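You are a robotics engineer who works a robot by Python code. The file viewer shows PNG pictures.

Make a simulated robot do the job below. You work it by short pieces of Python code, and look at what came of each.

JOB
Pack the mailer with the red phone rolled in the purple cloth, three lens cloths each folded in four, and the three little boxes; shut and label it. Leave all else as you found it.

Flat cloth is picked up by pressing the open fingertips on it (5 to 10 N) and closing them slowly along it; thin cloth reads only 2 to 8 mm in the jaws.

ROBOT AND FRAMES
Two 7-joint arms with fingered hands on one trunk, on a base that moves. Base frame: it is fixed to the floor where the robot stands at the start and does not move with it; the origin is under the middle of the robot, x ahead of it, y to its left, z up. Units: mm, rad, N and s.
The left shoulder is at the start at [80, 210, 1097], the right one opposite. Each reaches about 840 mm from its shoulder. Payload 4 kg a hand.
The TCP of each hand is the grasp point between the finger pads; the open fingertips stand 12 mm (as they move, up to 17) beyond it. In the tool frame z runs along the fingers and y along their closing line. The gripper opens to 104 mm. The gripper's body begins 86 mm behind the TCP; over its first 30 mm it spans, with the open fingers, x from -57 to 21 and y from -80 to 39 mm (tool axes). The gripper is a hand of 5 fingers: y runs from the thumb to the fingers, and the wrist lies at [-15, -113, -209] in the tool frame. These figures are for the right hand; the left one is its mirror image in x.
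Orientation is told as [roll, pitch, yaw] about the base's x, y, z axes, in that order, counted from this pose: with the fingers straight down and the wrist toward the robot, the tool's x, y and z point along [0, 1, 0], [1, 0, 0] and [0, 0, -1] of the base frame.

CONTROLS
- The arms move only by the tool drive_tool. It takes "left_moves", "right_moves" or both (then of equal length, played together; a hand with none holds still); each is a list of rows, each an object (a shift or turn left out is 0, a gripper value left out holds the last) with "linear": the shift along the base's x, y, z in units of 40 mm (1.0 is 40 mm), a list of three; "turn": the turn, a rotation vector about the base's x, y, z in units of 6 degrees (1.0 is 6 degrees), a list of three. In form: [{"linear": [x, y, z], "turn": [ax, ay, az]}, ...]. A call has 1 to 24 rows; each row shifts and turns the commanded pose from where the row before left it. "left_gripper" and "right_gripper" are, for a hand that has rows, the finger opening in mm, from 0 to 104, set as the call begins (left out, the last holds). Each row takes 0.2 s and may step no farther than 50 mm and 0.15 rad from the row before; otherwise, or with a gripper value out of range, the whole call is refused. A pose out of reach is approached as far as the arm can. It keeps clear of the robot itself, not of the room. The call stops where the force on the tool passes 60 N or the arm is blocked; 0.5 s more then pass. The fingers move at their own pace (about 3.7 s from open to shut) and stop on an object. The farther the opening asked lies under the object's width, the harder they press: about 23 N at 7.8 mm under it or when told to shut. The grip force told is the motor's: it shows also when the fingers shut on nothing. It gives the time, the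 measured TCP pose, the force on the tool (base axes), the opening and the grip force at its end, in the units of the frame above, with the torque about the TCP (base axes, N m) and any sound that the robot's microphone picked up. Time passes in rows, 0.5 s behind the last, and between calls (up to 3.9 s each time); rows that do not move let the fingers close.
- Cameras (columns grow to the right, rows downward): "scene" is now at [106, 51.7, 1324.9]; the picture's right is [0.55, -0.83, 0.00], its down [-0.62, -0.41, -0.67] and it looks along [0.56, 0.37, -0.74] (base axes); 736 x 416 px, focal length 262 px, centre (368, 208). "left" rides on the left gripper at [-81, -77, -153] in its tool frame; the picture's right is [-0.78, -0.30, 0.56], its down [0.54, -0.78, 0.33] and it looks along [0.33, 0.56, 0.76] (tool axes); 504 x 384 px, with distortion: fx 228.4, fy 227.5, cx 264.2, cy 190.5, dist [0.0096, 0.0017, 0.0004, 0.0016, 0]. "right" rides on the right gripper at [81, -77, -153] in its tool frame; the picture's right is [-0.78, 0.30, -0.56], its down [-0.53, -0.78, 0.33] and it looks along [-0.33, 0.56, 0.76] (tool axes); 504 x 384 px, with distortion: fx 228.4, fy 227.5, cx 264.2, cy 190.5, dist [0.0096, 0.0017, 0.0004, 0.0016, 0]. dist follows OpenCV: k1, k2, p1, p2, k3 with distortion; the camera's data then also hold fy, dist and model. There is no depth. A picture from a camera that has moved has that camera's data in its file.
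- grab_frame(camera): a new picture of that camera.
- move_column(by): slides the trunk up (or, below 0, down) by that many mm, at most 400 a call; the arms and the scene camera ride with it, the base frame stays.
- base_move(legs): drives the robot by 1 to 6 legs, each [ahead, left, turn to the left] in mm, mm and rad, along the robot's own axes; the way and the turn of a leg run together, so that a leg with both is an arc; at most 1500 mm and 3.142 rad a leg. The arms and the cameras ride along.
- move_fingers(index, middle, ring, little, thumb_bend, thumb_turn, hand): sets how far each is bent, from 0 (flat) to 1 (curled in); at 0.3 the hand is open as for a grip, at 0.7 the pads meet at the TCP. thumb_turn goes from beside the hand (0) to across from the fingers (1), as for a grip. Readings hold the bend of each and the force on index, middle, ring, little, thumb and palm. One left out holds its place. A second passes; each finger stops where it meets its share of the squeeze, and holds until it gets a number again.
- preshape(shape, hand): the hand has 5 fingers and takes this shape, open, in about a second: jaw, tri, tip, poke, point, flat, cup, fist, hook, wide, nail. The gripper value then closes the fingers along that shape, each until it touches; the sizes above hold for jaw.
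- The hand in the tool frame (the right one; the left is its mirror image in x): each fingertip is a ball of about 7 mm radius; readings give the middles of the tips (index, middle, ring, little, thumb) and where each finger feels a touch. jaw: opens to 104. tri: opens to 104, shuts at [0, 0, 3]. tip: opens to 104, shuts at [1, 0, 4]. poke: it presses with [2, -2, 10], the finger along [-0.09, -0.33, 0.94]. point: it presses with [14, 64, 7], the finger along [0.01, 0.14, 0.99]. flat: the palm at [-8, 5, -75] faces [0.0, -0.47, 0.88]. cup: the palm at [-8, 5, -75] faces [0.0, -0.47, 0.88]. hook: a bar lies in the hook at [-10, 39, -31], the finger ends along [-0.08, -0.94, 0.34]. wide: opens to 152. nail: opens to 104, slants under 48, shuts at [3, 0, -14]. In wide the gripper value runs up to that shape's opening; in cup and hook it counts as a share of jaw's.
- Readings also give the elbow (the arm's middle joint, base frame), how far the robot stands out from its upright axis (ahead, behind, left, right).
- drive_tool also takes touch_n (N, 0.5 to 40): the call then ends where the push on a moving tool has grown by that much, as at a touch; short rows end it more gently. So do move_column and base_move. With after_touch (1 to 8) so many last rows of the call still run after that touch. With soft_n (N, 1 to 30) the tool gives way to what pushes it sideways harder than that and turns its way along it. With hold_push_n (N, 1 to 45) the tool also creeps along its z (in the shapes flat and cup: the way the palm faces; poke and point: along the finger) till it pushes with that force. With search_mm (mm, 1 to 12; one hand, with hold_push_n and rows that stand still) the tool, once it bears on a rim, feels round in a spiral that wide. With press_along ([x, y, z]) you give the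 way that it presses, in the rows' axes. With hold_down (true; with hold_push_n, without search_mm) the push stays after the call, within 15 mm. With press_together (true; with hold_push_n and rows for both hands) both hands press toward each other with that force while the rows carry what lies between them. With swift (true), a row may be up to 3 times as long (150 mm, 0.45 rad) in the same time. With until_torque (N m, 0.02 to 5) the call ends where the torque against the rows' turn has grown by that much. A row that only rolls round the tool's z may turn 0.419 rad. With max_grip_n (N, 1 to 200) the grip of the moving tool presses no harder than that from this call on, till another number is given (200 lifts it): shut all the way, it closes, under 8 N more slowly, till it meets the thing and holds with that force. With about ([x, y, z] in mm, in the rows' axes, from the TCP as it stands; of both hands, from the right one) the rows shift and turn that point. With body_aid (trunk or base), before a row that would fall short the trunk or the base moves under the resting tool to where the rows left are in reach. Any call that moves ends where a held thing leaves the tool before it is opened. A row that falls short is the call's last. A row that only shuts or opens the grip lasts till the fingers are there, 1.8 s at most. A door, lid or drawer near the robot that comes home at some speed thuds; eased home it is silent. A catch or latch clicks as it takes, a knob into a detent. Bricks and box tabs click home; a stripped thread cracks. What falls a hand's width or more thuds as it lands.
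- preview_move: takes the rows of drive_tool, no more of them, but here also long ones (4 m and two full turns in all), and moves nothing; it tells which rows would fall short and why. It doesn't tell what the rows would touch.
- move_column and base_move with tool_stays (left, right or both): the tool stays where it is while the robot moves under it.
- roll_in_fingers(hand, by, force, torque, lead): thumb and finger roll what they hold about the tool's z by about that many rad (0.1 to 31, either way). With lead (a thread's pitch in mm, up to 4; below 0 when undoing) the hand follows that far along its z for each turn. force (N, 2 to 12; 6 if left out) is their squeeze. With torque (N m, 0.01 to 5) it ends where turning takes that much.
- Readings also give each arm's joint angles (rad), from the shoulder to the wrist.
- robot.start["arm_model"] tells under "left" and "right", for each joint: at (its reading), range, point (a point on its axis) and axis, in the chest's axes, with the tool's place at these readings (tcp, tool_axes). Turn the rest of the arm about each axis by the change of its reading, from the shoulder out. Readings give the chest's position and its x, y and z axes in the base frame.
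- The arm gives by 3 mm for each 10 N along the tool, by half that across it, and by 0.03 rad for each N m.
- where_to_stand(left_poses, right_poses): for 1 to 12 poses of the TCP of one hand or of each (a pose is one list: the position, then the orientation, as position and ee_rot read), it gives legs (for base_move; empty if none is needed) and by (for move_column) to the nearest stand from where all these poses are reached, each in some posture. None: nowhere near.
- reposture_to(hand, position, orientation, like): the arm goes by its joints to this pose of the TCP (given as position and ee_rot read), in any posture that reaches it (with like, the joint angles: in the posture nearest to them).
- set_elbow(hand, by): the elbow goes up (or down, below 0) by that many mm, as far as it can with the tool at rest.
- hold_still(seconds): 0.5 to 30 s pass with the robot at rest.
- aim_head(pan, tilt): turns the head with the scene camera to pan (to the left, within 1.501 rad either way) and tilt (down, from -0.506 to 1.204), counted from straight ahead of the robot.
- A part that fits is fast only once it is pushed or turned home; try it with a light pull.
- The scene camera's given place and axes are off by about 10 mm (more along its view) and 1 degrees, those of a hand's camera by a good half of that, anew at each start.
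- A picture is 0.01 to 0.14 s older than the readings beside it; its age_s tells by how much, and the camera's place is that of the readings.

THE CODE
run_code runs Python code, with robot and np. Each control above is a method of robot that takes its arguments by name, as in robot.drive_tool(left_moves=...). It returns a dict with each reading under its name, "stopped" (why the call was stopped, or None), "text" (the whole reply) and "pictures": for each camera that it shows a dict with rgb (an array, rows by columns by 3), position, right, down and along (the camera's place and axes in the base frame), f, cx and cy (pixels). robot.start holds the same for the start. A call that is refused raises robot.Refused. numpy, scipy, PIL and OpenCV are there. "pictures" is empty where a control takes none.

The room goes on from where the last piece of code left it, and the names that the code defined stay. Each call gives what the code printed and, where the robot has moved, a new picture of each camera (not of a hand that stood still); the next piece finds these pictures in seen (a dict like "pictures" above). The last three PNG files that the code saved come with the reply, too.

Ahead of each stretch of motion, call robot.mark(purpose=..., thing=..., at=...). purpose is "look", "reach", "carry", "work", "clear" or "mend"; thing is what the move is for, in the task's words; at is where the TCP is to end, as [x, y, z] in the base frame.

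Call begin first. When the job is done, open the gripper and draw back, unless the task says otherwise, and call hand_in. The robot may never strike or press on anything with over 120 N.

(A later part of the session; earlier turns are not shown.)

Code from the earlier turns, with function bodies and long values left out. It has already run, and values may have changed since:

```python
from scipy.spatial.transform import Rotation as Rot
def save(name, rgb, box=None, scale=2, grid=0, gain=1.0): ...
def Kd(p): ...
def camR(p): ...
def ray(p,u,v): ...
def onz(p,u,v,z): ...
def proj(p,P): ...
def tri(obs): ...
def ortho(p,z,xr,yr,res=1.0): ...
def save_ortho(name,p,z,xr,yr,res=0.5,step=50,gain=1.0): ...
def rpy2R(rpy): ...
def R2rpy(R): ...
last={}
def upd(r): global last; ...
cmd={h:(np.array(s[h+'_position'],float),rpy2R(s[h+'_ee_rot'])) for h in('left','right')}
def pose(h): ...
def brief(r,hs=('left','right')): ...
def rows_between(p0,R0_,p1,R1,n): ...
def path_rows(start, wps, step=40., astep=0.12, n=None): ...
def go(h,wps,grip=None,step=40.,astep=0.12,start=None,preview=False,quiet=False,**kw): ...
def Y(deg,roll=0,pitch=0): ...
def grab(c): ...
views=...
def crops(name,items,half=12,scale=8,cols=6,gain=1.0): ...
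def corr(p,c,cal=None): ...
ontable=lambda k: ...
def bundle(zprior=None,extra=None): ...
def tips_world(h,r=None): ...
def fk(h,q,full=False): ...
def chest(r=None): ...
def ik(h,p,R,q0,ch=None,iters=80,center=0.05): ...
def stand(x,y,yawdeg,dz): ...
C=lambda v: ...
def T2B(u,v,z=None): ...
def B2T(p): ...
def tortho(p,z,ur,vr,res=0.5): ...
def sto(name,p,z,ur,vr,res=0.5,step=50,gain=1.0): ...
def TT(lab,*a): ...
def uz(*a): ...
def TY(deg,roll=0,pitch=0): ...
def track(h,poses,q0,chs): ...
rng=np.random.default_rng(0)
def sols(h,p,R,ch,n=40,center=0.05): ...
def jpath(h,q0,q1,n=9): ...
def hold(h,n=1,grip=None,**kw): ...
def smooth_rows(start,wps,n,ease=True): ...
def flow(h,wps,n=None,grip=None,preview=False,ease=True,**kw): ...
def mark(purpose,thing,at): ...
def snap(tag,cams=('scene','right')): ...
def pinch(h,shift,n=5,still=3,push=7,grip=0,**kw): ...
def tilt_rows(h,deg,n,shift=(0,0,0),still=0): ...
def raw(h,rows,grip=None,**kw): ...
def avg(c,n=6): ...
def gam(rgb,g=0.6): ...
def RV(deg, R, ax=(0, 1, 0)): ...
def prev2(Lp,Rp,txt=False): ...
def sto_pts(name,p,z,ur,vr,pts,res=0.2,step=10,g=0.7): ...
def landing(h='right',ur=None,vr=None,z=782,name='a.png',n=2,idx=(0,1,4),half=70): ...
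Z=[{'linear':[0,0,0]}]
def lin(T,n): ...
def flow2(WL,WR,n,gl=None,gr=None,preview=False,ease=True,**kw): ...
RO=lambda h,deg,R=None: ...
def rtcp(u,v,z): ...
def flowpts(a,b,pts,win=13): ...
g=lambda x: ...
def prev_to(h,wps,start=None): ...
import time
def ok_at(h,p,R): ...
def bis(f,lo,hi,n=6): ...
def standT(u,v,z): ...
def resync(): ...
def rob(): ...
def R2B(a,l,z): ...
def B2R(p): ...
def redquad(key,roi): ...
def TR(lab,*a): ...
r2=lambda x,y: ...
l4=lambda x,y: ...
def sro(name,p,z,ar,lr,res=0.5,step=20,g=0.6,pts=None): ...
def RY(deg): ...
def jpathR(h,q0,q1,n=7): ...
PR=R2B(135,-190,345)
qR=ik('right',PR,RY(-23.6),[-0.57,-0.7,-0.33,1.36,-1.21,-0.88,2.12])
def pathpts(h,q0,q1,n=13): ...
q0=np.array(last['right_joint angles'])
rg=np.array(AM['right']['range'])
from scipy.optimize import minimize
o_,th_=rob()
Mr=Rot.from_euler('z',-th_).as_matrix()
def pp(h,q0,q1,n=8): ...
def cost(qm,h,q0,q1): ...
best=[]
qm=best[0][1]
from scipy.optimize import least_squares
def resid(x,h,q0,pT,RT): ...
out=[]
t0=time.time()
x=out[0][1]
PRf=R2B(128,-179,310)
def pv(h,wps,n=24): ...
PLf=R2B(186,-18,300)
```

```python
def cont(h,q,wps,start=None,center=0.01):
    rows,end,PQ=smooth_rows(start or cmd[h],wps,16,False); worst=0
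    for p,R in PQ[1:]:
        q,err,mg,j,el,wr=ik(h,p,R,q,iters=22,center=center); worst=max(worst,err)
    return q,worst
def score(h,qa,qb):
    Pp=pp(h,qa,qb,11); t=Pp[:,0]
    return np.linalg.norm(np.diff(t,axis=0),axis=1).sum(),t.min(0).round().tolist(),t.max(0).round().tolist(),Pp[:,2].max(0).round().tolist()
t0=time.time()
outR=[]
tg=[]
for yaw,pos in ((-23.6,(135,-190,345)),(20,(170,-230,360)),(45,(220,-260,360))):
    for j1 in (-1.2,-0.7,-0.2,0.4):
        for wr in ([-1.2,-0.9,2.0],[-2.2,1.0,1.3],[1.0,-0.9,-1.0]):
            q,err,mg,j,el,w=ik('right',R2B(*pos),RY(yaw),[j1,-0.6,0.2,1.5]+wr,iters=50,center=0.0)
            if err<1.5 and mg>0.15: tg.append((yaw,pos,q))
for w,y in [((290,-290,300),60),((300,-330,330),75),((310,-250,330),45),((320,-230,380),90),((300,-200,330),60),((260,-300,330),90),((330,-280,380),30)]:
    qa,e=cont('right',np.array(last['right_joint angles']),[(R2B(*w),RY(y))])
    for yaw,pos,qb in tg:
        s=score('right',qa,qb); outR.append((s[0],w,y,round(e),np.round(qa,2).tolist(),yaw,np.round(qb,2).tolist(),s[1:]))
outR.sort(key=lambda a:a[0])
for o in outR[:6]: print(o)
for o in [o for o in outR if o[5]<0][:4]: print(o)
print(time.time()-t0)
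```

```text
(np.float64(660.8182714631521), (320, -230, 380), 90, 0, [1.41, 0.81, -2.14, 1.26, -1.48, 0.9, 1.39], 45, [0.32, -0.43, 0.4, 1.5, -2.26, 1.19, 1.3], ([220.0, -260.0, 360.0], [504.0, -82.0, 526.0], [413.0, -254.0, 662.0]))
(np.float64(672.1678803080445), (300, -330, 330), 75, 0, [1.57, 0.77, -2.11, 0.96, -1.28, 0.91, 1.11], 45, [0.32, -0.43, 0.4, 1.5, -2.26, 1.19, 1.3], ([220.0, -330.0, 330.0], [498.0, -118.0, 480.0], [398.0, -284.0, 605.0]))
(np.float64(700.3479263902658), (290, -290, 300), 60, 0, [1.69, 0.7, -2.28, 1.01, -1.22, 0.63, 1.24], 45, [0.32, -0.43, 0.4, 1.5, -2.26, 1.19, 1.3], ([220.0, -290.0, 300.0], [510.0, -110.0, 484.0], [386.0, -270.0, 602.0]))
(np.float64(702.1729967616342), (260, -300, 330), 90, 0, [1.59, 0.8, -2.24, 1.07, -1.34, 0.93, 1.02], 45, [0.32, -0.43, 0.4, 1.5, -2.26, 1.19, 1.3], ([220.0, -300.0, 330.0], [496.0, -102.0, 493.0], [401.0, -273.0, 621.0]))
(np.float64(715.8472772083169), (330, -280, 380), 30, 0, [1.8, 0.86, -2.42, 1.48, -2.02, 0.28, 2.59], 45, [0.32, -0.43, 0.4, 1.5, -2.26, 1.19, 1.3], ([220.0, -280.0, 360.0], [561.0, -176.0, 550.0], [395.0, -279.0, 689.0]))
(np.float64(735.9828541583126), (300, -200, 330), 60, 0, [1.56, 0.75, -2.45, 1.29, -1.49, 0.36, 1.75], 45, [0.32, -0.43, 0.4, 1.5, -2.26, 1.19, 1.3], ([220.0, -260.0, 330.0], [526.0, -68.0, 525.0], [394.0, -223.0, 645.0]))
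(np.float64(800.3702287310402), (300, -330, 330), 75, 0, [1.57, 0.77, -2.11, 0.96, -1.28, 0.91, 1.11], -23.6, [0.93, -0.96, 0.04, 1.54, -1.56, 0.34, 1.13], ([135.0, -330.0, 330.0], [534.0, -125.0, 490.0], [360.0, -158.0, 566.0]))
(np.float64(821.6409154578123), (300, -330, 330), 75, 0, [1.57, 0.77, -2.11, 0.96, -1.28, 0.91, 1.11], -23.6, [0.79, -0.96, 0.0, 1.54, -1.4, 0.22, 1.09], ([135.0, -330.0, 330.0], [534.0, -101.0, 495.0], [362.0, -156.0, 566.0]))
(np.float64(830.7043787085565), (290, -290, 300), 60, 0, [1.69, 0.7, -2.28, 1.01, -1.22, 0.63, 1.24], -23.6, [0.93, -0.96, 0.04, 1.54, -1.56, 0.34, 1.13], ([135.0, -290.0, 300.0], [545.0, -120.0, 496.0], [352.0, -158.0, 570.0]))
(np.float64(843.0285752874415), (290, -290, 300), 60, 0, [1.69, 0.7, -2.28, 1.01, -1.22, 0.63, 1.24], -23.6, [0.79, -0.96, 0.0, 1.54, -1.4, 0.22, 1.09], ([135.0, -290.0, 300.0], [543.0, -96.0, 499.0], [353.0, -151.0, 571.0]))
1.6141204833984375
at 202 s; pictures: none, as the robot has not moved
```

```python
def resid2(x,h,qs,pT,RT,side):
    qa=x[:7]; qb=x[7:]
    Pp=pp(h,qa,qb,7); t=Pp[:,0]; w=Pp[:,2]
    cp,cR=chest(); pa,Ra=fk(h,qa); pb,Rb=fk(h,qb)
    rad=np.hypot(t[:,0],t[:,1])
    r=[np.diff(t,axis=0).ravel(),10*(qb-qa),15*(qa-qs),np.maximum(t[:,0]-350,0)*3,np.maximum(340-t[:,2],0)*3,np.maximum(-side*t[:,1]+(170 if h=='right' else -40),0)*2,
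       np.maximum(np.tile(rg[:,0],2)+0.2-x,0)*2000,np.maximum(x-np.tile(rg[:,1],2)+0.2,0)*2000,
       (cp+cR@pb-pT)*0.25,Rot.from_matrix(cR@Rb@RT.T).as_rotvec()*40,(cR@Ra[:,2]-[0,0,-1])*150,(cR@Rb[:,2]-[0,0,-1])*150,
       [max(qb[0]-0.3,0)*500,max(qb[1]+0.15,0)*500,max(0.05-qa[1],0)*500]]
    return np.concatenate(r)
cp,cR=chest()
for h,side,pT,RT,seeds in (('right',-1,PR,RY(-23.6),[([1.5,0.2,-1.3,1.2,-2,1.3,1.4],[0.2,-0.3,0.3,1.3,-2.1,1.2,1.4]),([1.2,0.15,-1.0,1.0,-2,1.0,1.4],[-0.3,-0.3,0.7,1.2,-2.1,1.0,1.6]),([1.2,0.15,-1.4,1.0,-1.5,0.3,1.4],[0.2,-0.3,-0.2,1.2,-1.5,-0.3,1.6])]),):
    for a_,b_ in seeds:
        s=least_squares(resid2,np.r_[a_,b_],args=(h,np.array(last[h+'_joint angles']),pT,RT,side),max_nfev=40); x=s.x
        print(h,round(np.sqrt(2*s.cost)),np.round(x[:7],2).tolist(),np.round(x[7:],2).tolist())
        for q in (x[:7],x[7:]):
            p,R=fk(h,q); print('   ',B2R(cp+cR@p),np.degrees(R2rpy(Mr@cR@R)).round())
        print('   ',score(h,x[:7],x[7:]))
```

```text
right 71 [0.62, 0.04, -0.16, 1.2, -2.56, 1.53, 1.1] [0.3, -0.49, 0.02, 1.58, -2.66, 0.6, 2.41]
    [ 322.3 -225.3  361.6] [ 1.  0. 85.]
    [ 289.1 -220.   358.5] [2. 3. 6.]
    (np.float64(66.87051462963298), [289.0, -225.0, 340.0], [322.0, -205.0, 362.0], [332.0, -253.0, 573.0])
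right 71 [0.61, 0.04, -0.16, 1.2, -2.56, 1.53, 1.09] [0.3, -0.49, 0.02, 1.58, -2.66, 0.6, 2.4]
    [ 322.  -224.8  361.7] [ 1.  0. 85.]
    [ 288.7 -219.7  358.6] [2. 3. 6.]
    (np.float64(66.8708439328784), [289.0, -225.0, 340.0], [322.0, -205.0, 362.0], [333.0, -253.0, 573.0])
right 71 [0.61, 0.04, -0.18, 1.2, -2.55, 1.53, 1.1] [0.3, -0.49, 0.01, 1.57, -2.66, 0.59, 2.4]
    [ 323.1 -219.2  361.5] [ 1.  0. 86.]
    [ 289.6 -215.4  358.2] [2. 3. 6.]
    (np.float64(67.14041666614216), [290.0, -219.0, 340.0], [323.0, -200.0, 361.0], [335.0, -250.0, 572.0])
at 202 s; pictures: none, as the robot has not moved
```

```python
mark('mend','red phone',R2B(128,-179,310))
flow('right',[(R2B(318,-230,362),RY(80))],n=7)
r=upd(robot.set_elbow(hand='right',by=-200)); brief(r,('right',)); print(r['right_joint angles'],B2R(r['right_elbow']))
resync()
```

```text
t 204.1 stopped: None
right pos [412.9, 24.7, 360.3] rot [0.004, -0.002, 1.503] F [-1.0, -0.6, 0.6] T [-0.07, -0.16, 0.09] open 0.0 grip 0.1 ff [0.0, 0.0, 0.0, 0.1, 0.0, 0.0] elb [193.0, -193.0, 738.0]
  > right joints allow a turn about the tool's z of: [0.698, -3.84]
   T: [413.1 -20.8 360.3] q [1.511, 0.745, -2.162, 1.237, -1.52, 0.82, 1.452]
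t 205.4 stopped: None
right pos [412.5, 24.2, 361.0] rot [0.0, -0.003, 1.503] F [-0.9, 1.2, 1.1] T [-0.31, -0.16, 0.01] open 0.0 grip 0.0 ff [0.1, 0.0, 0.0, 0.1, 0.0, 0.0] elb [136.0, -91.0, 672.0]
  > right hand out of reach, approached as far as the arm can: row 1
[1.848, 0.374, -1.862, 1.246, -2.054, 1.223, 1.349] [  31. -316.  672.]
at 205 s; pictures: scene, right
```

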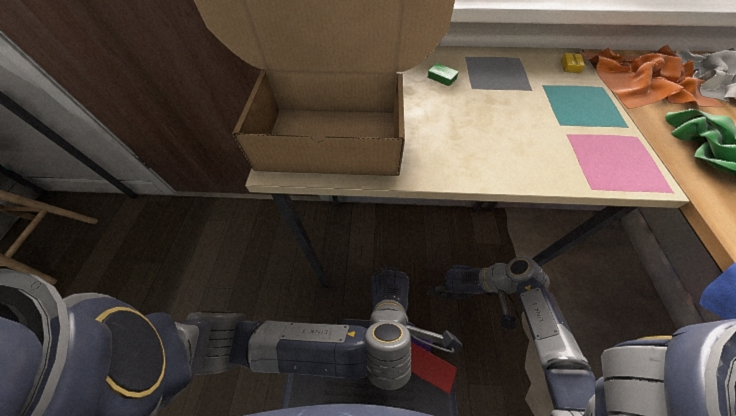

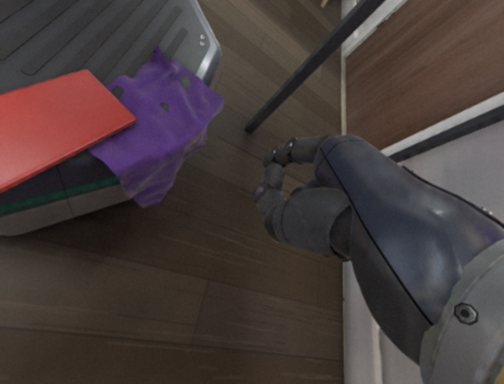

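```python
views['R41']=('right',avg('right',6)); save('r.png',gam(views['R41'][1]['rgb'],0.6),(0,20,260,240),4)
q0=np.array(last['right_joint angles']); cp,cR=chest()
def resid3(qb,h,qa,pT,RT,wp,wr,j1max):
    Pp=pp(h,qa,qb,8); t=Pp[:,0]; pb,Rb=fk(h,qb)
    return np.concatenate([np.diff(t,axis=0).ravel(),5*(qb-qa),np.maximum(t[:,0]-380,0)*2,np.maximum(345-t[:,2],0)*3,
       np.maximum(rg[:,0]+0.2-qb,0)*2000,np.maximum(qb-rg[:,1]+0.2,0)*2000,(cp+cR@pb-pT)*wp,Rot.from_matrix(cR@Rb@RT.T).as_rotvec()*wr,[max(qb[0]-j1max,0)*800,max(qb[1]+0.2,0)*500]])
for j1max in (0.3,-0.3):
  for wp,wr in ((0.3,60),(2,500)):
    for seed in ([0.3,-0.5,0.0,1.5,-2.4,0.6,2.2],[0,-0.8,-0.2,1.5,-1.3,-0.5,1.7],[0,-0.8,-0.2,1.5,0.3,-0.2,0]):
        s=least_squares(resid3,seed,args=('right',q0,PR,RY(-23.6),wp,wr,j1max),max_nfev=40); p,R=fk('right',s.x)
        print(j1max,wp,round(np.sqrt(2*s.cost)),np.round(s.x,2).tolist(),B2R(cp+cR@p).round(),np.degrees(R2rpy(Mr@cR@R)).round(),score('right',q0,s.x))
```

```text
0.3 0.3 131 [0.31, -0.13, 0.07, 1.32, -2.66, 1.44, 2.8] [ 251. -164.  368.] [38. 38. 14.] (np.float64(261.80587603016284), [251.0, -231.0, 361.0], [386.0, -146.0, 408.0], [371.0, -287.0, 608.0])
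0.3 0.3 131 [0.31, -0.13, 0.07, 1.32, -2.66, 1.44, 2.8] [ 251. -164.  368.] [38. 38. 14.] (np.float64(261.80595694160326), [251.0, -231.0, 361.0], [386.0, -146.0, 408.0], [371.0, -287.0, 608.0])
0.3 0.3 124 [0.31, -0.15, 1.21, 0.23, -1.64, 1.76, 0.62] [ 229. -189.  347.] [ 40. -48. -22.] (np.float64(246.01644418378032), [229.0, -247.0, 347.0], [374.0, -172.0, 372.0], [324.0, -255.0, 570.0])
0.3 2 355 [0.24, -0.78, 0.07, 1.6, -2.67, 0.44, 2.8] [ 160. -203.  336.] [ 10.  13. -15.] (np.float64(588.3475365694558), [159.0, -231.0, 336.0], [450.0, -57.0, 436.0], [359.0, -174.0, 606.0])
0.3 2 355 [0.24, -0.78, 0.07, 1.6, -2.67, 0.44, 2.8] [ 160. -203.  336.] [ 10.  13. -15.] (np.float64(588.3662327424904), [159.0, -231.0, 336.0], [450.0, -57.0, 436.0], [359.0, -174.0, 606.0])
0.3 2 355 [0.24, -0.78, 0.07, 1.6, -2.67, 0.44, 2.8] [ 160. -203.  336.] [ 10.  13. -15.] (np.float64(588.3477921499137), [159.0, -231.0, 336.0], [450.0, -57.0, 436.0], [359.0, -174.0, 606.0])
-0.3 0.3 154 [-0.29, -0.12, 0.57, 1.3, -2.66, 1.59, 2.8] [ 218. -175.  380.] [42. 44. 26.] (np.float64(327.83593990763006), [218.0, -231.0, 361.0], [389.0, -125.0, 417.0], [386.0, -269.0, 615.0])
-0.3 0.3 154 [-0.29, -0.12, 0.57, 1.3, -2.66, 1.59, 2.8] [ 218. -175.  380.] [42. 44. 26.] (np.float64(327.83621425288925), [218.0, -231.0, 361.0], [389.0, -125.0, 417.0], [386.0, -269.0, 615.0])
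-0.3 0.3 143 [-0.29, -0.14, 1.78, 0.23, -1.79, 1.8, 0.8] [ 218. -196.  355.] [ 48. -43. -17.] (np.float64(301.0745461601938), [218.0, -246.0, 351.0], [385.0, -155.0, 377.0], [337.0, -305.0, 570.0])
-0.3 2 387 [-0.25, -0.85, 0.11, 1.5, -2.33, 0.06, 2.81] [ 158. -207.  334.] [ 13.   4. -10.] (np.float64(734.6806693904937), [158.0, -231.0, 334.0], [447.0, 34.0, 444.0], [361.0, -115.0, 596.0])
-0.3 2 387 [-0.25, -0.85, 0.11, 1.5, -2.33, 0.06, 2.81] [ 158. -207.  334.] [ 13.   4. -10.] (np.float64(734.7091920909376), [158.0, -231.0, 334.0], [447.0, 34.0, 444.0], [361.0, -115.0, 596.0])
-0.3 2 387 [-0.25, -0.85, 0.11, 1.5, -2.33, 0.06, 2.81] [ 158. -207.  334.] [ 13.   4. -10.] (np.float64(734.7105589449995), [158.0, -231.0, 334.0], [447.0, 34.0, 444.0], [361.0, -115.0, 596.0])
at 205 s; pictures: r.png
```

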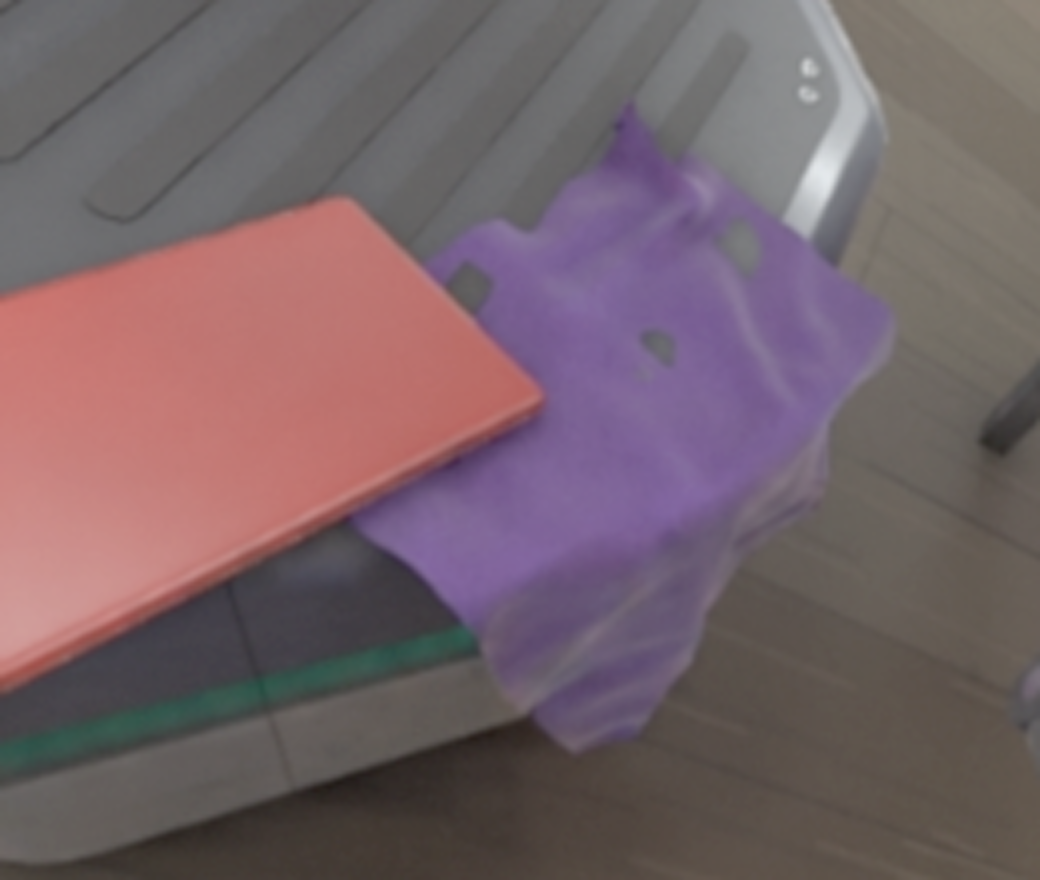

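```python
for pos,yaw,seed in (((290,-270,365),70,(-0.75,-0.3,0.95,1.35,-2.0,1.2,1.6)),((270,-300,365),60,(-0.5,-0.3,0.9,1.35,-2.0,1.2,1.6))):
    q,err,mg,j,el,w=ik('right',R2B(*pos),RY(yaw),seed,iters=50,center=0.0); print(np.round(q,2).tolist(),err,mg)
    jpathR('right',q0,q)
print(B2R(tips_world('left')))
```

```text
[-0.85, -0.32, 1.14, 1.32, -2.15, 1.3, 1.3] 2.0623531455298267e-13 0.7074846602738982
0.00 tcp [ 317. -231.  361.] z [0.0, 0.01, -1.0] el [  31. -318.  672.] wr [ 312. -346.  570.]
0.17 tcp [ 407. -181.  408.] z [0.15, 0.11, -0.98] el [  74. -288.  658.] wr [ 368. -315.  602.]
0.33 tcp [ 433. -122.  435.] z [0.2, 0.23, -0.95] el [  85. -246.  650.] wr [ 381. -278.  608.]
0.50 tcp [408. -86. 428.] z [0.15, 0.31, -0.94] el [  68. -214.  649.] wr [ 359. -255.  589.]
0.67 tcp [353. -95. 397.] z [0.06, 0.29, -0.95] el [  34. -208.  652.] wr [ 316. -263.  563.]
0.83 tcp [ 300. -161.  366.] z [-0.01, 0.18, -0.98] el [   5. -232.  659.] wr [ 275. -309.  552.]
1.00 tcp [ 290. -270.  365.] z [-0.0, 0.0, -1.0] el [  -1. -278.  667.] wr [ 265. -382.  574.]
[-0.59, -0.33, 1.06, 1.34, -2.16, 1.29, 1.3] 2.843044221894769e-13 0.7031185931771851
0.00 tcp [ 317. -231.  361.] z [0.0, 0.01, -1.0] el [  31. -318.  672.] wr [ 312. -346.  570.]
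0.17 tcp [ 407. -190.  408.] z [0.16, 0.11, -0.98] el [  70. -287.  658.] wr [ 364. -323.  602.]
0.33 tcp [ 438. -144.  436.] z [0.22, 0.22, -0.95] el [  82. -246.  650.] wr [ 376. -295.  609.]
0.50 tcp [ 419. -116.  430.] z [0.19, 0.29, -0.94] el [  66. -212.  649.] wr [ 354. -280.  591.]
0.67 tcp [ 367. -127.  401.] z [0.11, 0.28, -0.95] el [  34. -201.  652.] wr [ 308. -289.  566.]
0.83 tcp [ 306. -190.  369.] z [0.03, 0.18, -0.98] el [  -0. -217.  659.] wr [ 257. -332.  554.]
1.00 tcp [ 270. -300.  365.] z [0.0, -0.0, -1.0] el [ -18. -258.  668.] wr [ 226. -406.  574.]
[[294.9 -58.1 518.8]
 [296.5 -41.1 519.2]
 [298.1 -25.1 522.2]
 [300.6  -9.8 535.4]
 [230.  -47.1 513.6]]
at 205 s; pictures: none, as the robot has not moved
```

```python
def repost(h,p,R,like):
    r=upd(robot.reposture_to(hand=h,position=[float(x) for x in p],orientation=[float(x) for x in R2rpy(R)],like=[float(x) for x in like])); brief(r,(h,)); print('  q',r[h+'_joint angles'],'rel',B2R(r[h+'_position'])); cmd[h]=(np.array(p,float),R); return r
repost('right',R2B(270,-300,365),RY(60),q)
print(pv('right',[(R2B(190,-240,340),RY(20)),(PRf,RY(-23.6))],16))
print(pv('right',[(R2B(190,-240,340),RY(110)),(PRf,RY(156.4))],16))
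jpathR('left',last['left_joint angles'],ik('left',R2B(215,20,350),RY(-35),[-0.31,-0.4,-0.39,1.26,0.11,-0.26,-0.39],center=0)[0])
```

```text
t 210.6 stopped: None
right pos [371.7, -51.0, 365.2] rot [-0.002, 0.0, 1.154] F [-0.2, 0.2, 0.3] T [-0.14, 0.09, -0.02] open 0.0 grip 0.0 ff [0.1, 0.0, 0.1, 0.0, 0.1, 0.0] elb [82.0, -34.0, 670.0]
  q [-0.579, -0.325, 1.068, 1.332, -2.162, 1.3, 1.285] rel [ 269.5 -300.4  365.2]
every row is in reach
every row is in reach
0.00 tcp [262. -52. 521.] z [0.09, 0.01, -1.0] el [136. 268. 662.] wr [131. -28. 719.]
0.17 tcp [ 262. -100.  517.] z [-0.01, -0.06, -1.0] el [101. 241. 654.] wr [159. -45. 725.]
0.33 tcp [ 262. -130.  508.] z [-0.07, -0.13, -0.99] el [ 62. 221. 652.] wr [181. -47. 716.]
0.50 tcp [ 260. -138.  486.] z [-0.1, -0.18, -0.98] el [ 20. 208. 657.] wr [193. -35. 690.]
0.67 tcp [ 254. -119.  449.] z [-0.09, -0.19, -0.98] el [-23. 203. 669.] wr [190.  -8. 650.]
0.83 tcp [240. -68. 400.] z [-0.06, -0.14, -0.99] el [-64. 206. 687.] wr [169.  36. 603.]
1.00 tcp [215.  20. 350.] z [0.0, 0.0, -1.0] el [-100.  217.  710.] wr [131.  97. 559.]
at 211 s; pictures: scene, right
```

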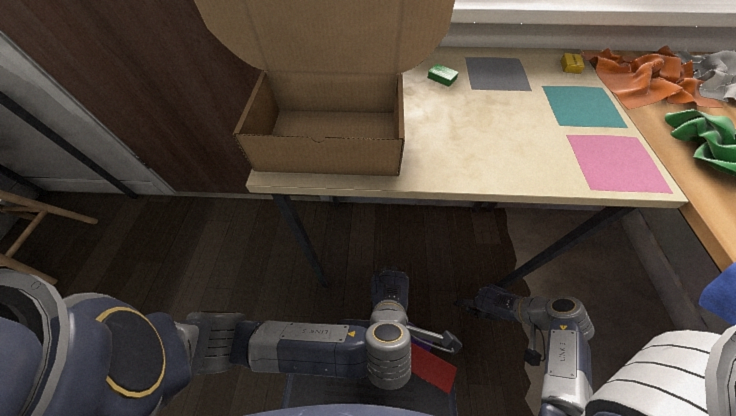

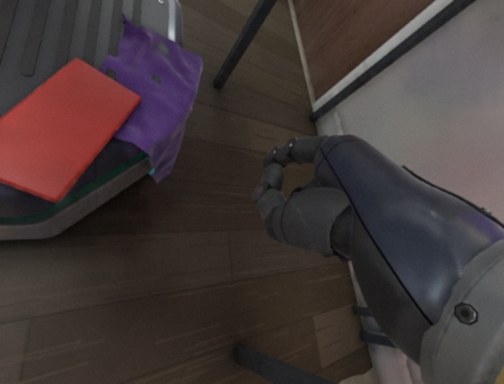

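```python
views['R42']=('right',avg('right',6))
mark('mend','purple cloth',R2B(215,20,350))
qLt=ik('left',R2B(215,20,350),RY(-45),[-0.31,-0.4,-0.39,1.26,0.11,-0.26,-0.39],center=0)[0]
repost('left',R2B(215,20,350),RY(-45),qLt)
r=upd(robot.preshape(shape='tri',hand='right')); print(r['right_fingertips'],r['right_opening'])
views['L43']=('left',avg('left',6))
sro('a.png',C('R41'),252,(100,290),(-220,40),0.3,g=0.55)
sro('b.png',C('L43'),252,(100,290),(-220,40),0.3,g=0.55)
save('l.png',gam(views['L43'][1]['rgb'],0.55),None,2)
```

```text
t 215.0 stopped: None
left pos [285.1, 261.7, 350.2] rot [-0.005, 0.002, -0.684] F [-0.1, 0.0, 0.2] T [0.05, -0.13, -0.09] open 50.4 grip 0.0 ff [0.0, 0.0, 0.1, 0.0, 0.0, 0.0] elb [-25.0, 479.0, 697.0]
  q [-0.346, -0.503, -0.25, 1.515, 0.106, -0.403, -0.344] rel [215.6  19.5 350.2]
[[9.3, 56.5, 3.7], [-9.0, 54.8, 4.6], [-24.9, -6.4, -56.2], [-36.9, -8.6, -61.8], [2.3, -50.2, 4.9]] 97.8
at 216 s; pictures: scene, right, left, a.png, b.png, l.png
```

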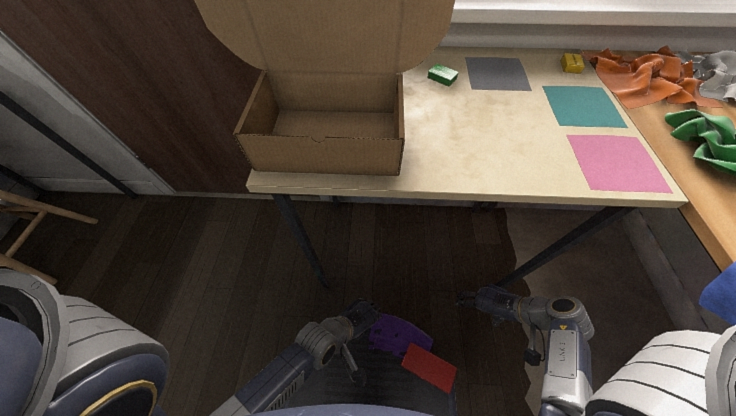

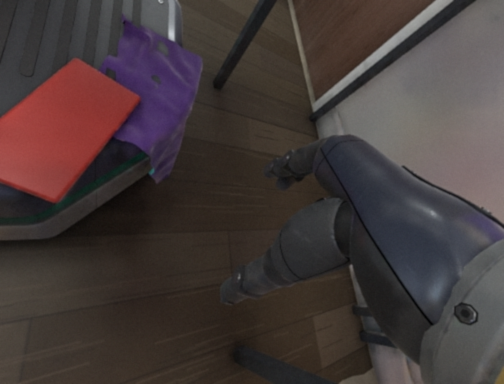

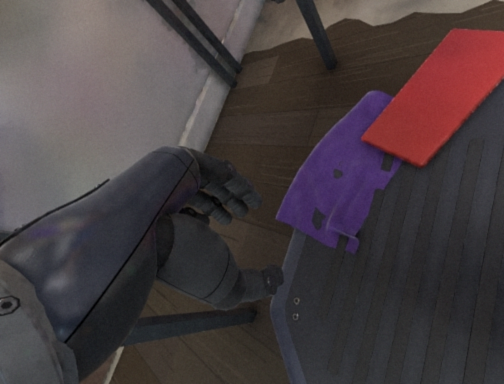

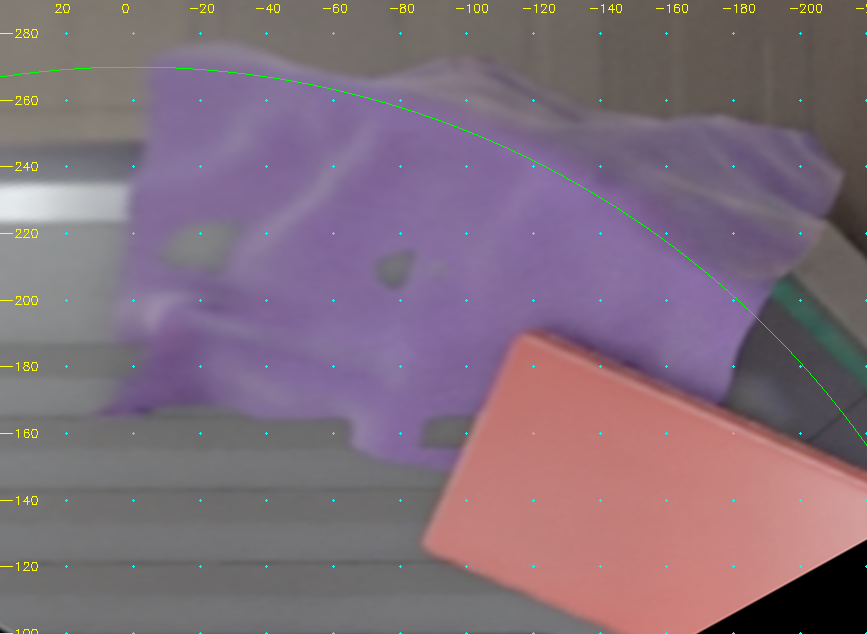

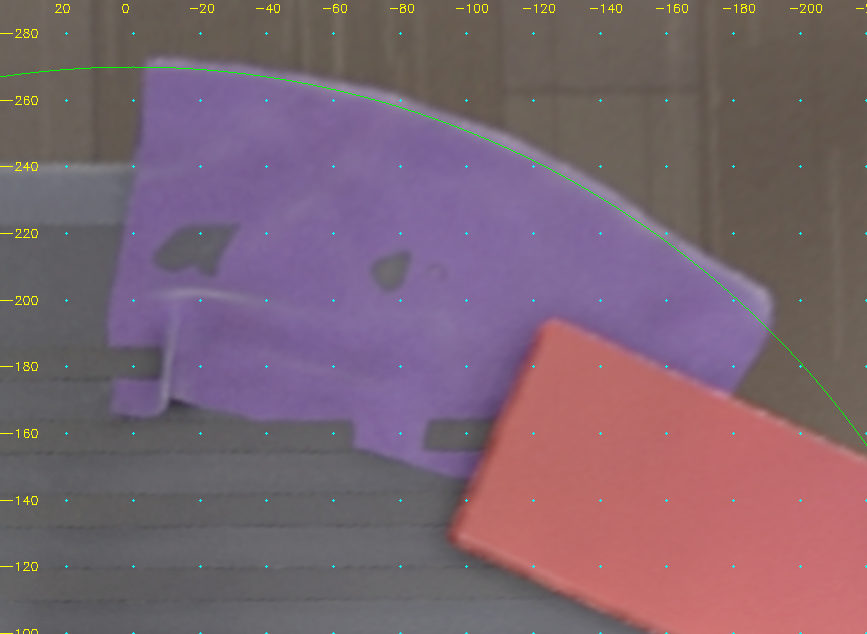

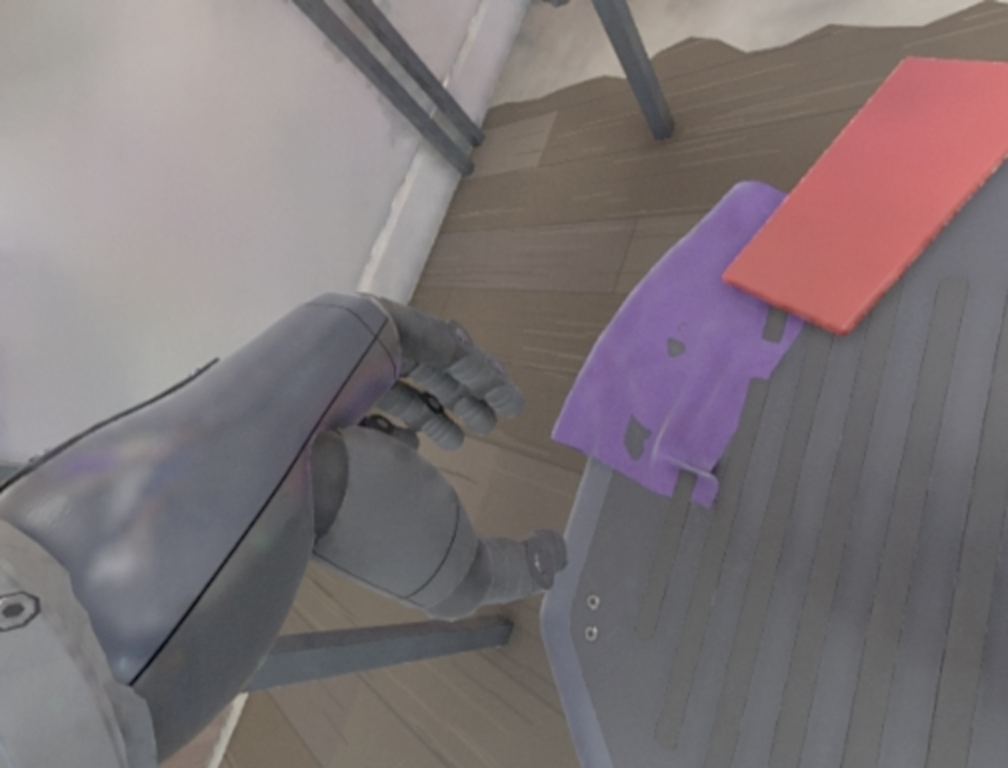

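```python
RLc=RY(-75); RRp=RY(-23.6)
WL=[(R2B(188,-8,305),RY(-68)),(R2B(179,-15,282),RLc),(R2B(179,-15,268.5),RLc)]
WR=[(R2B(190,-240,345),RY(20)),(R2B(128,-183,300),RY(-21)),(R2B(125.2,-180.8,271),RRp)]
if flow2(WL,WR,18,preview=True):
    mark('mend','red phone and purple cloth',WR[-1][0])
    flow2(WL,WR,18,gl=22,gr=92)
    print(B2R(tips_world('left')),B2R(tips_world('right')))
    views['L44']=('left',avg('left',6)); views['R44']=('right',avg('right',6))
    save('l.png',gam(views['L44'][1]['rgb'],0.55),(180,60,504,330),3)
    save('r.png',gam(views['R44'][1]['rgb'],0.55),(100,80,400,350),3)
```

```text
max step 18 mm 0.090 rad: every row is in reach
t 221.4 stopped: None
left pos [252.4, 223.3, 268.8] rot [0.002, -0.002, -1.206] F [-0.7, -0.1, 1.0] T [0.11, -0.16, 0.04] open 22.1 grip 0.0 ff [0.1, 0.1, 0.0, 0.1, 0.0, 0.0] elb [70.0, 512.0, 665.0]
right pos [215.6, 53.1, 270.8] rot [-0.002, 0.002, -0.307] F [-0.4, -1.2, 1.4] T [0.01, 0.14, 0.1] open 90.8 grip 0.0 ff [0.0, 0.0, 0.0, 0.1, 0.1, 0.1] elb [-32.0, -16.0, 734.0]
  > left joints allow a turn about the tool's z of: [2.793, -0.698]
  > right joints allow a turn about the tool's z of: [0.524, -1.92]
   left T: [275.4 194.3 268.8] q [-1.007, -0.262, 0.045, 1.094, 0.801, -0.3, -1.052]
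   right T: [220.1  29.1 270.8] q [-0.037, -0.705, -0.246, 1.171, -1.752, -0.51, 2.22]
[[177.7 -34.5 264.5]
 [193.7 -29.8 264.3]
 [211.  -25.8 269.4]
 [226.  -24.4 281. ]
 [173.6   2.9 265.7]] [[ 176.6 -194.9  267.1]
 [ 169.9 -208.7  266.8]
 [ 109.3 -201.   327.1]
 [ 103.  -211.4  332.6]
 [  76.6 -159.7  268. ]]
at 221 s; pictures: scene, right, left, l.png, r.png
```

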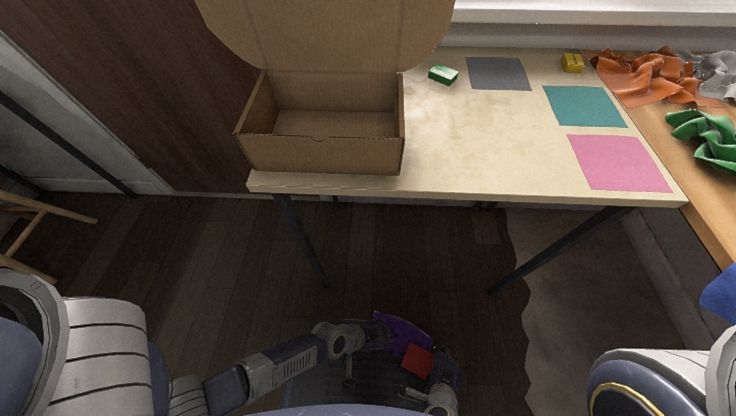

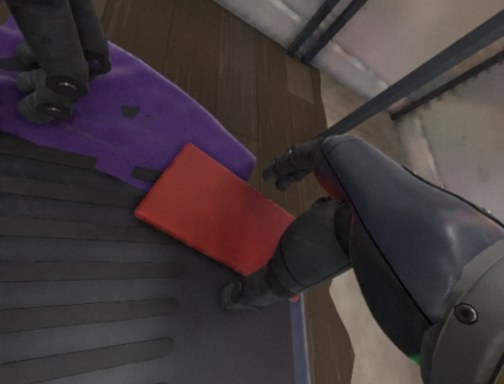

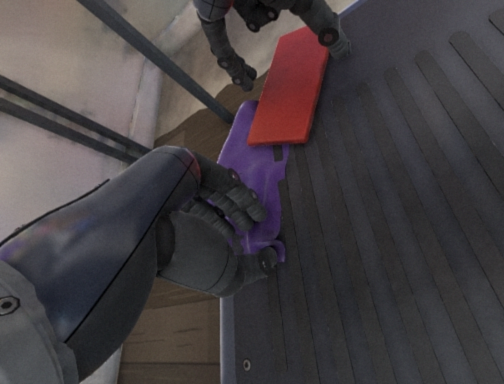

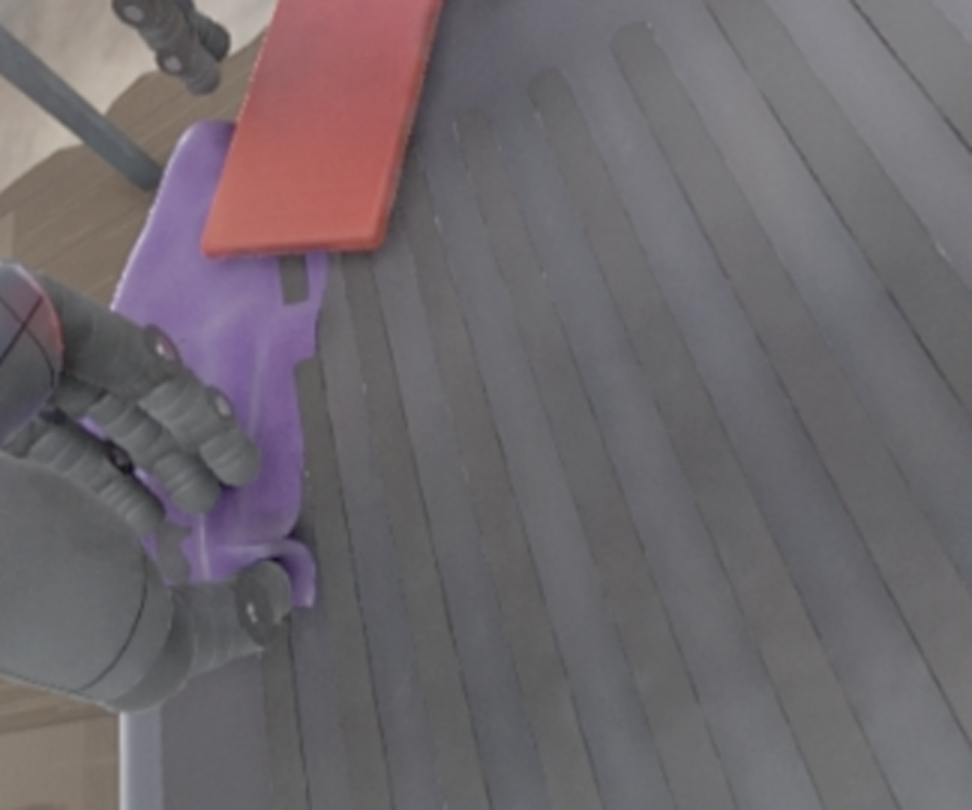

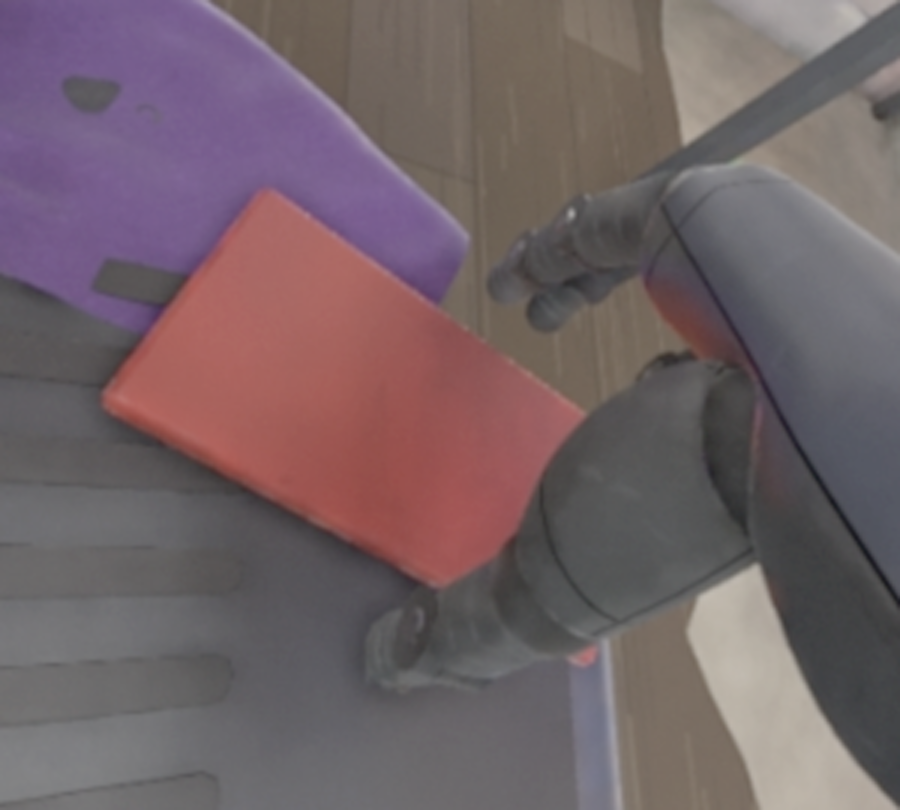

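```python
mark('reach','red phone and purple cloth',R2B(125,-181,262))
flow('right',[(R2B(124.2,-180.2,269),RRp)],n=1)
r=upd(robot.move_column(by=-7,touch_n=9)); brief(r)
print(B2R(tips_world('left')),B2R(tips_world('right')),r.get('left_touch'),r.get('right_touch'))
```

```text
t 222.0 stopped: None
right pos [214.3, 53.7, 269.0] rot [0.0, 0.002, -0.307] F [0.2, -1.1, 2.2] T [0.11, 0.31, 0.09] open 90.8 grip 0.0 ff [0.0, 0.1, 0.0, 0.0, 0.0, 0.2] elb [-31.0, -17.0, 733.0]
  > right joints allow a turn about the tool's z of: [0.524, -1.92]
   T: [218.9  29.9 269. ] q [-0.042, -0.7, -0.251, 1.159, -1.758, -0.517, 2.234]
t 222.8 stopped: None
left pos [252.5, 223.3, 264.6] rot [0.002, -0.002, -1.206] F [-0.4, 0.7, 0.5] T [-0.05, -0.14, 0.06] open 22.1 grip 0.1 ff [0.1, 0.0, 0.0, 0.1, 0.0, 0.1] elb [73.0, 510.0, 664.0]
right pos [214.7, 53.7, 264.8] rot [-0.002, 0.002, -0.307] F [0.7, -1.4, 1.4] T [0.12, 0.23, 0.16] open 90.8 grip 0.1 ff [0.1, 0.0, 0.0, 0.0, 0.1, 0.1] elb [-27.0, -17.0, 730.0]
  > left hand out of reach, approached as far as the arm can: row 1 (row 1: the arm would meet the robot's body; short by 3.0 mm and 0.0 rad)
[[177.8 -34.5 260.3]
 [193.8 -29.8 260.1]
 [211.1 -25.8 265.2]
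 [226.1 -24.4 276.8]
 [173.7   2.9 261.5]] [[ 175.8 -194.2  261.1]
 [ 169.  -208.   260.8]
 [ 108.5 -200.3  321.1]
 [ 102.2 -210.7  326.6]
 [  75.7 -159.   262. ]] None None
at 223 s; pictures: scene, right, left
```

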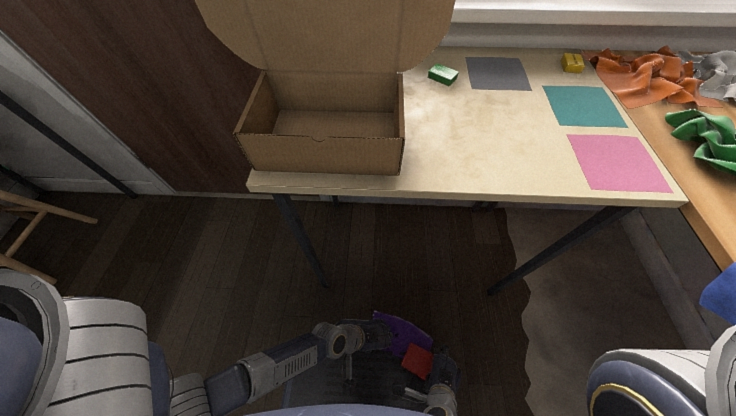

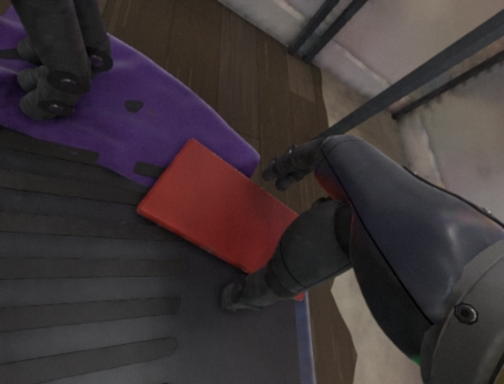

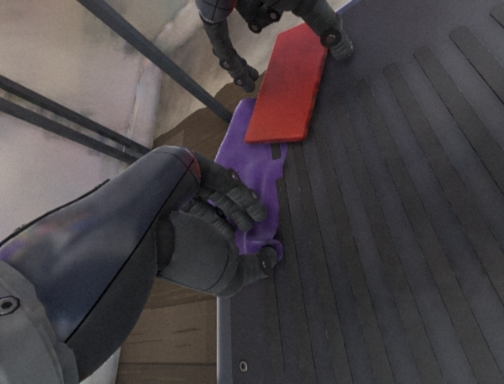

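```python
resync()
r=upd(robot.drive_tool(left_moves=Z*7,right_moves=Z*7,left_gripper=0.,right_gripper=55.,max_grip_n=6)); brief(r)
print(B2R(tips_world('left')),B2R(tips_world('right')),r.get('left_touch'),r.get('right_touch'),r['right_fingertips'])
views['L45']=('left',avg('left',6)); views['R45']=('right',avg('right',6))
save('l.png',gam(views['L45'][1]['rgb'],0.55),(180,60,400,330),3)
save('r.png',gam(views['R45'][1]['rgb'],0.55),(0,0,400,350),2.5)
```

```text
t 225.7 stopped: None
left pos [252.3, 223.4, 264.9] rot [0.002, -0.002, -1.206] F [-0.5, 0.0, 1.6] T [-0.01, -0.13, 0.06] open 0.0 grip 5.8 ff [0.0, 0.0, 0.0, 0.0, 0.1, 0.0] elb [72.0, 511.0, 664.0]
right pos [214.7, 53.6, 265.5] rot [-0.002, 0.002, -0.307] F [0.4, -1.6, 2.6] T [0.13, 0.26, 0.15] open 68.8 grip 6.3 ff [2.7, 1.6, 0.0, 0.0, 4.1, 0.0] elb [-28.0, -17.0, 730.0]
  > left joints allow a turn about the tool's z of: [2.793, -0.698]
  > right joints allow a turn about the tool's z of: [0.524, -1.92]
[[173.4 -20.7 260.4]
 [190.5 -13.9 259.9]
 [205.9  -8.4 265.2]
 [221.3  -6.8 277.1]
 [178.6 -12.4 261.4]] [[ 164.2 -187.8  261.6]
 [ 158.  -204.8  260.7]
 [ 110.3 -201.3  331.5]
 [ 103.8 -211.7  335.8]
 [  86.4 -164.2  261.6]] None [[8.6, 35.0, 6.1], [-7.7, 35.0, 5.4], None, None, [-0.1, -36.2, 6.9]] [[9.0, 39.8, 3.8], [-9.0, 40.9, 4.7], [-25.0, -4.4, -65.9], [-37.1, -6.2, -70.2], [-0.4, -41.0, 4.0]]
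at 226 s; pictures: scene, right, left, l.png, r.png
```

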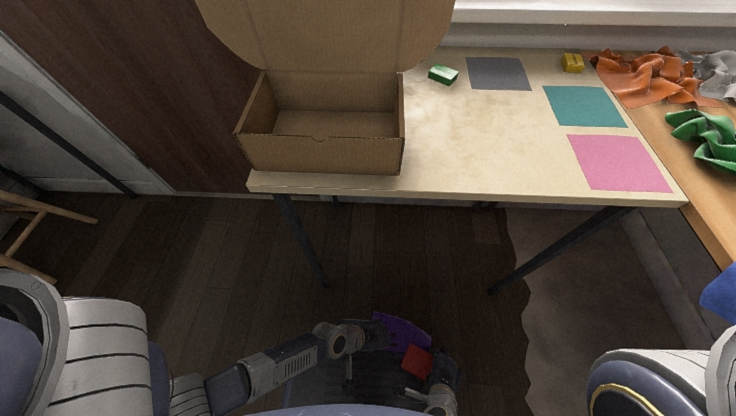

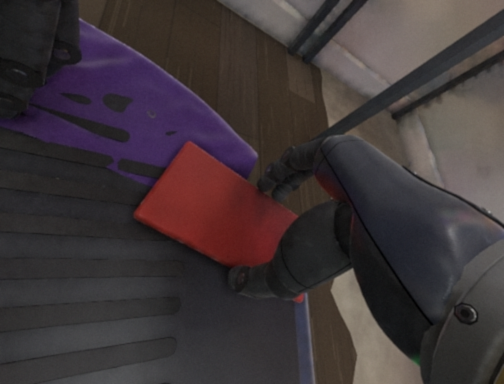

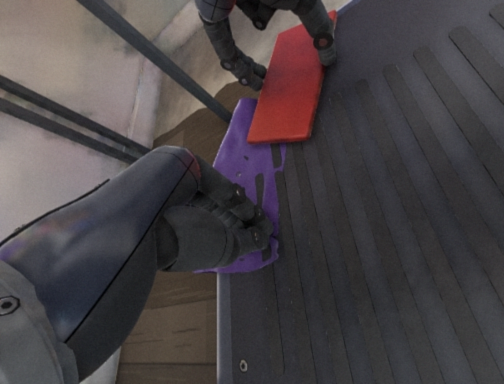

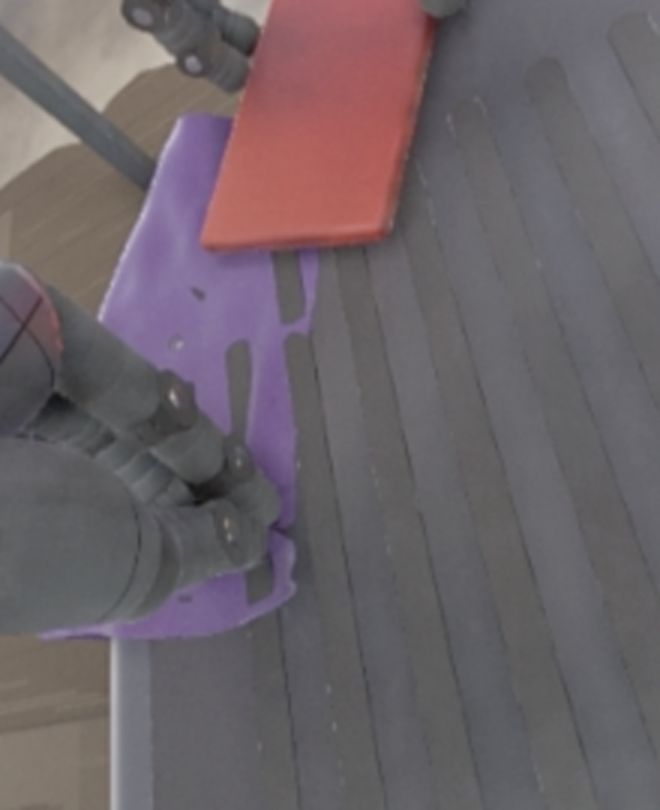

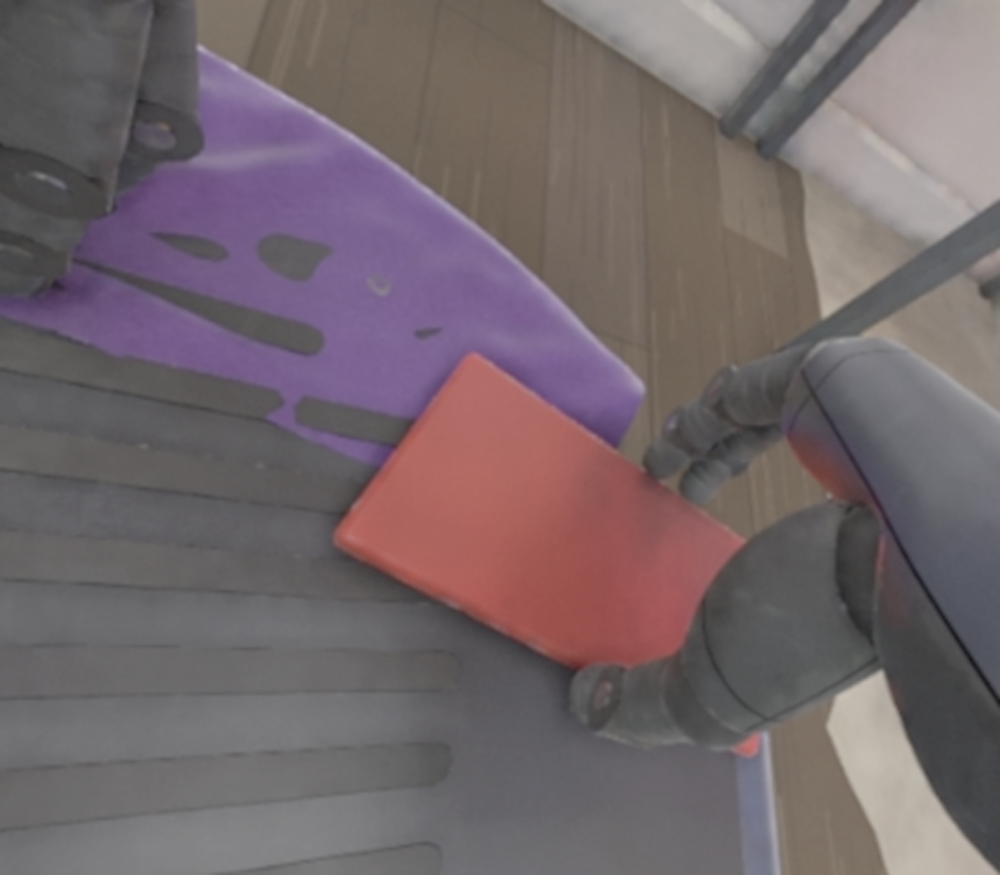

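```python
mark('mend','purple cloth',R2B(176,-25,285))
flow('left',[(R2B(176,-24,285),RY(-70))],n=3)
cmd['right']=(pose('right')[0],RRp); zr=pose('right')[0][2]
WR=[(R2B(95,-215,zr),RY(-5)),(R2B(67,-249.5,zr),RY(15))]
flow('right',WR,n=12,preview=True)
views['L46']=('left',avg('left',4)); views['R46']=('right',avg('right',4))
save('r.png',gam(views['R46'][1]['rgb'],0.55),(0,0,400,350),2.5)
```

```text
t 226.8 stopped: None
left pos [250.5, 214.6, 285.8] rot [-0.004, 0.002, -1.117] F [-0.9, -0.2, -1.2] T [-0.11, -0.31, -0.04] open 0.0 grip 3.0 ff [0.1, 0.0, 0.0, 0.0, 0.0, 0.0] elb [52.0, 507.0, 668.0]
  > left joints allow a turn about the tool's z of: [2.793, -0.524]
   T: [272.5 185.8 285.8] q [-0.81, -0.295, -0.119, 1.183, 0.52, -0.311, -0.757]
12 rows, max step 9 mm 0.063 rad: every row is in reach
at 227 s; pictures: scene, left, r.png
```

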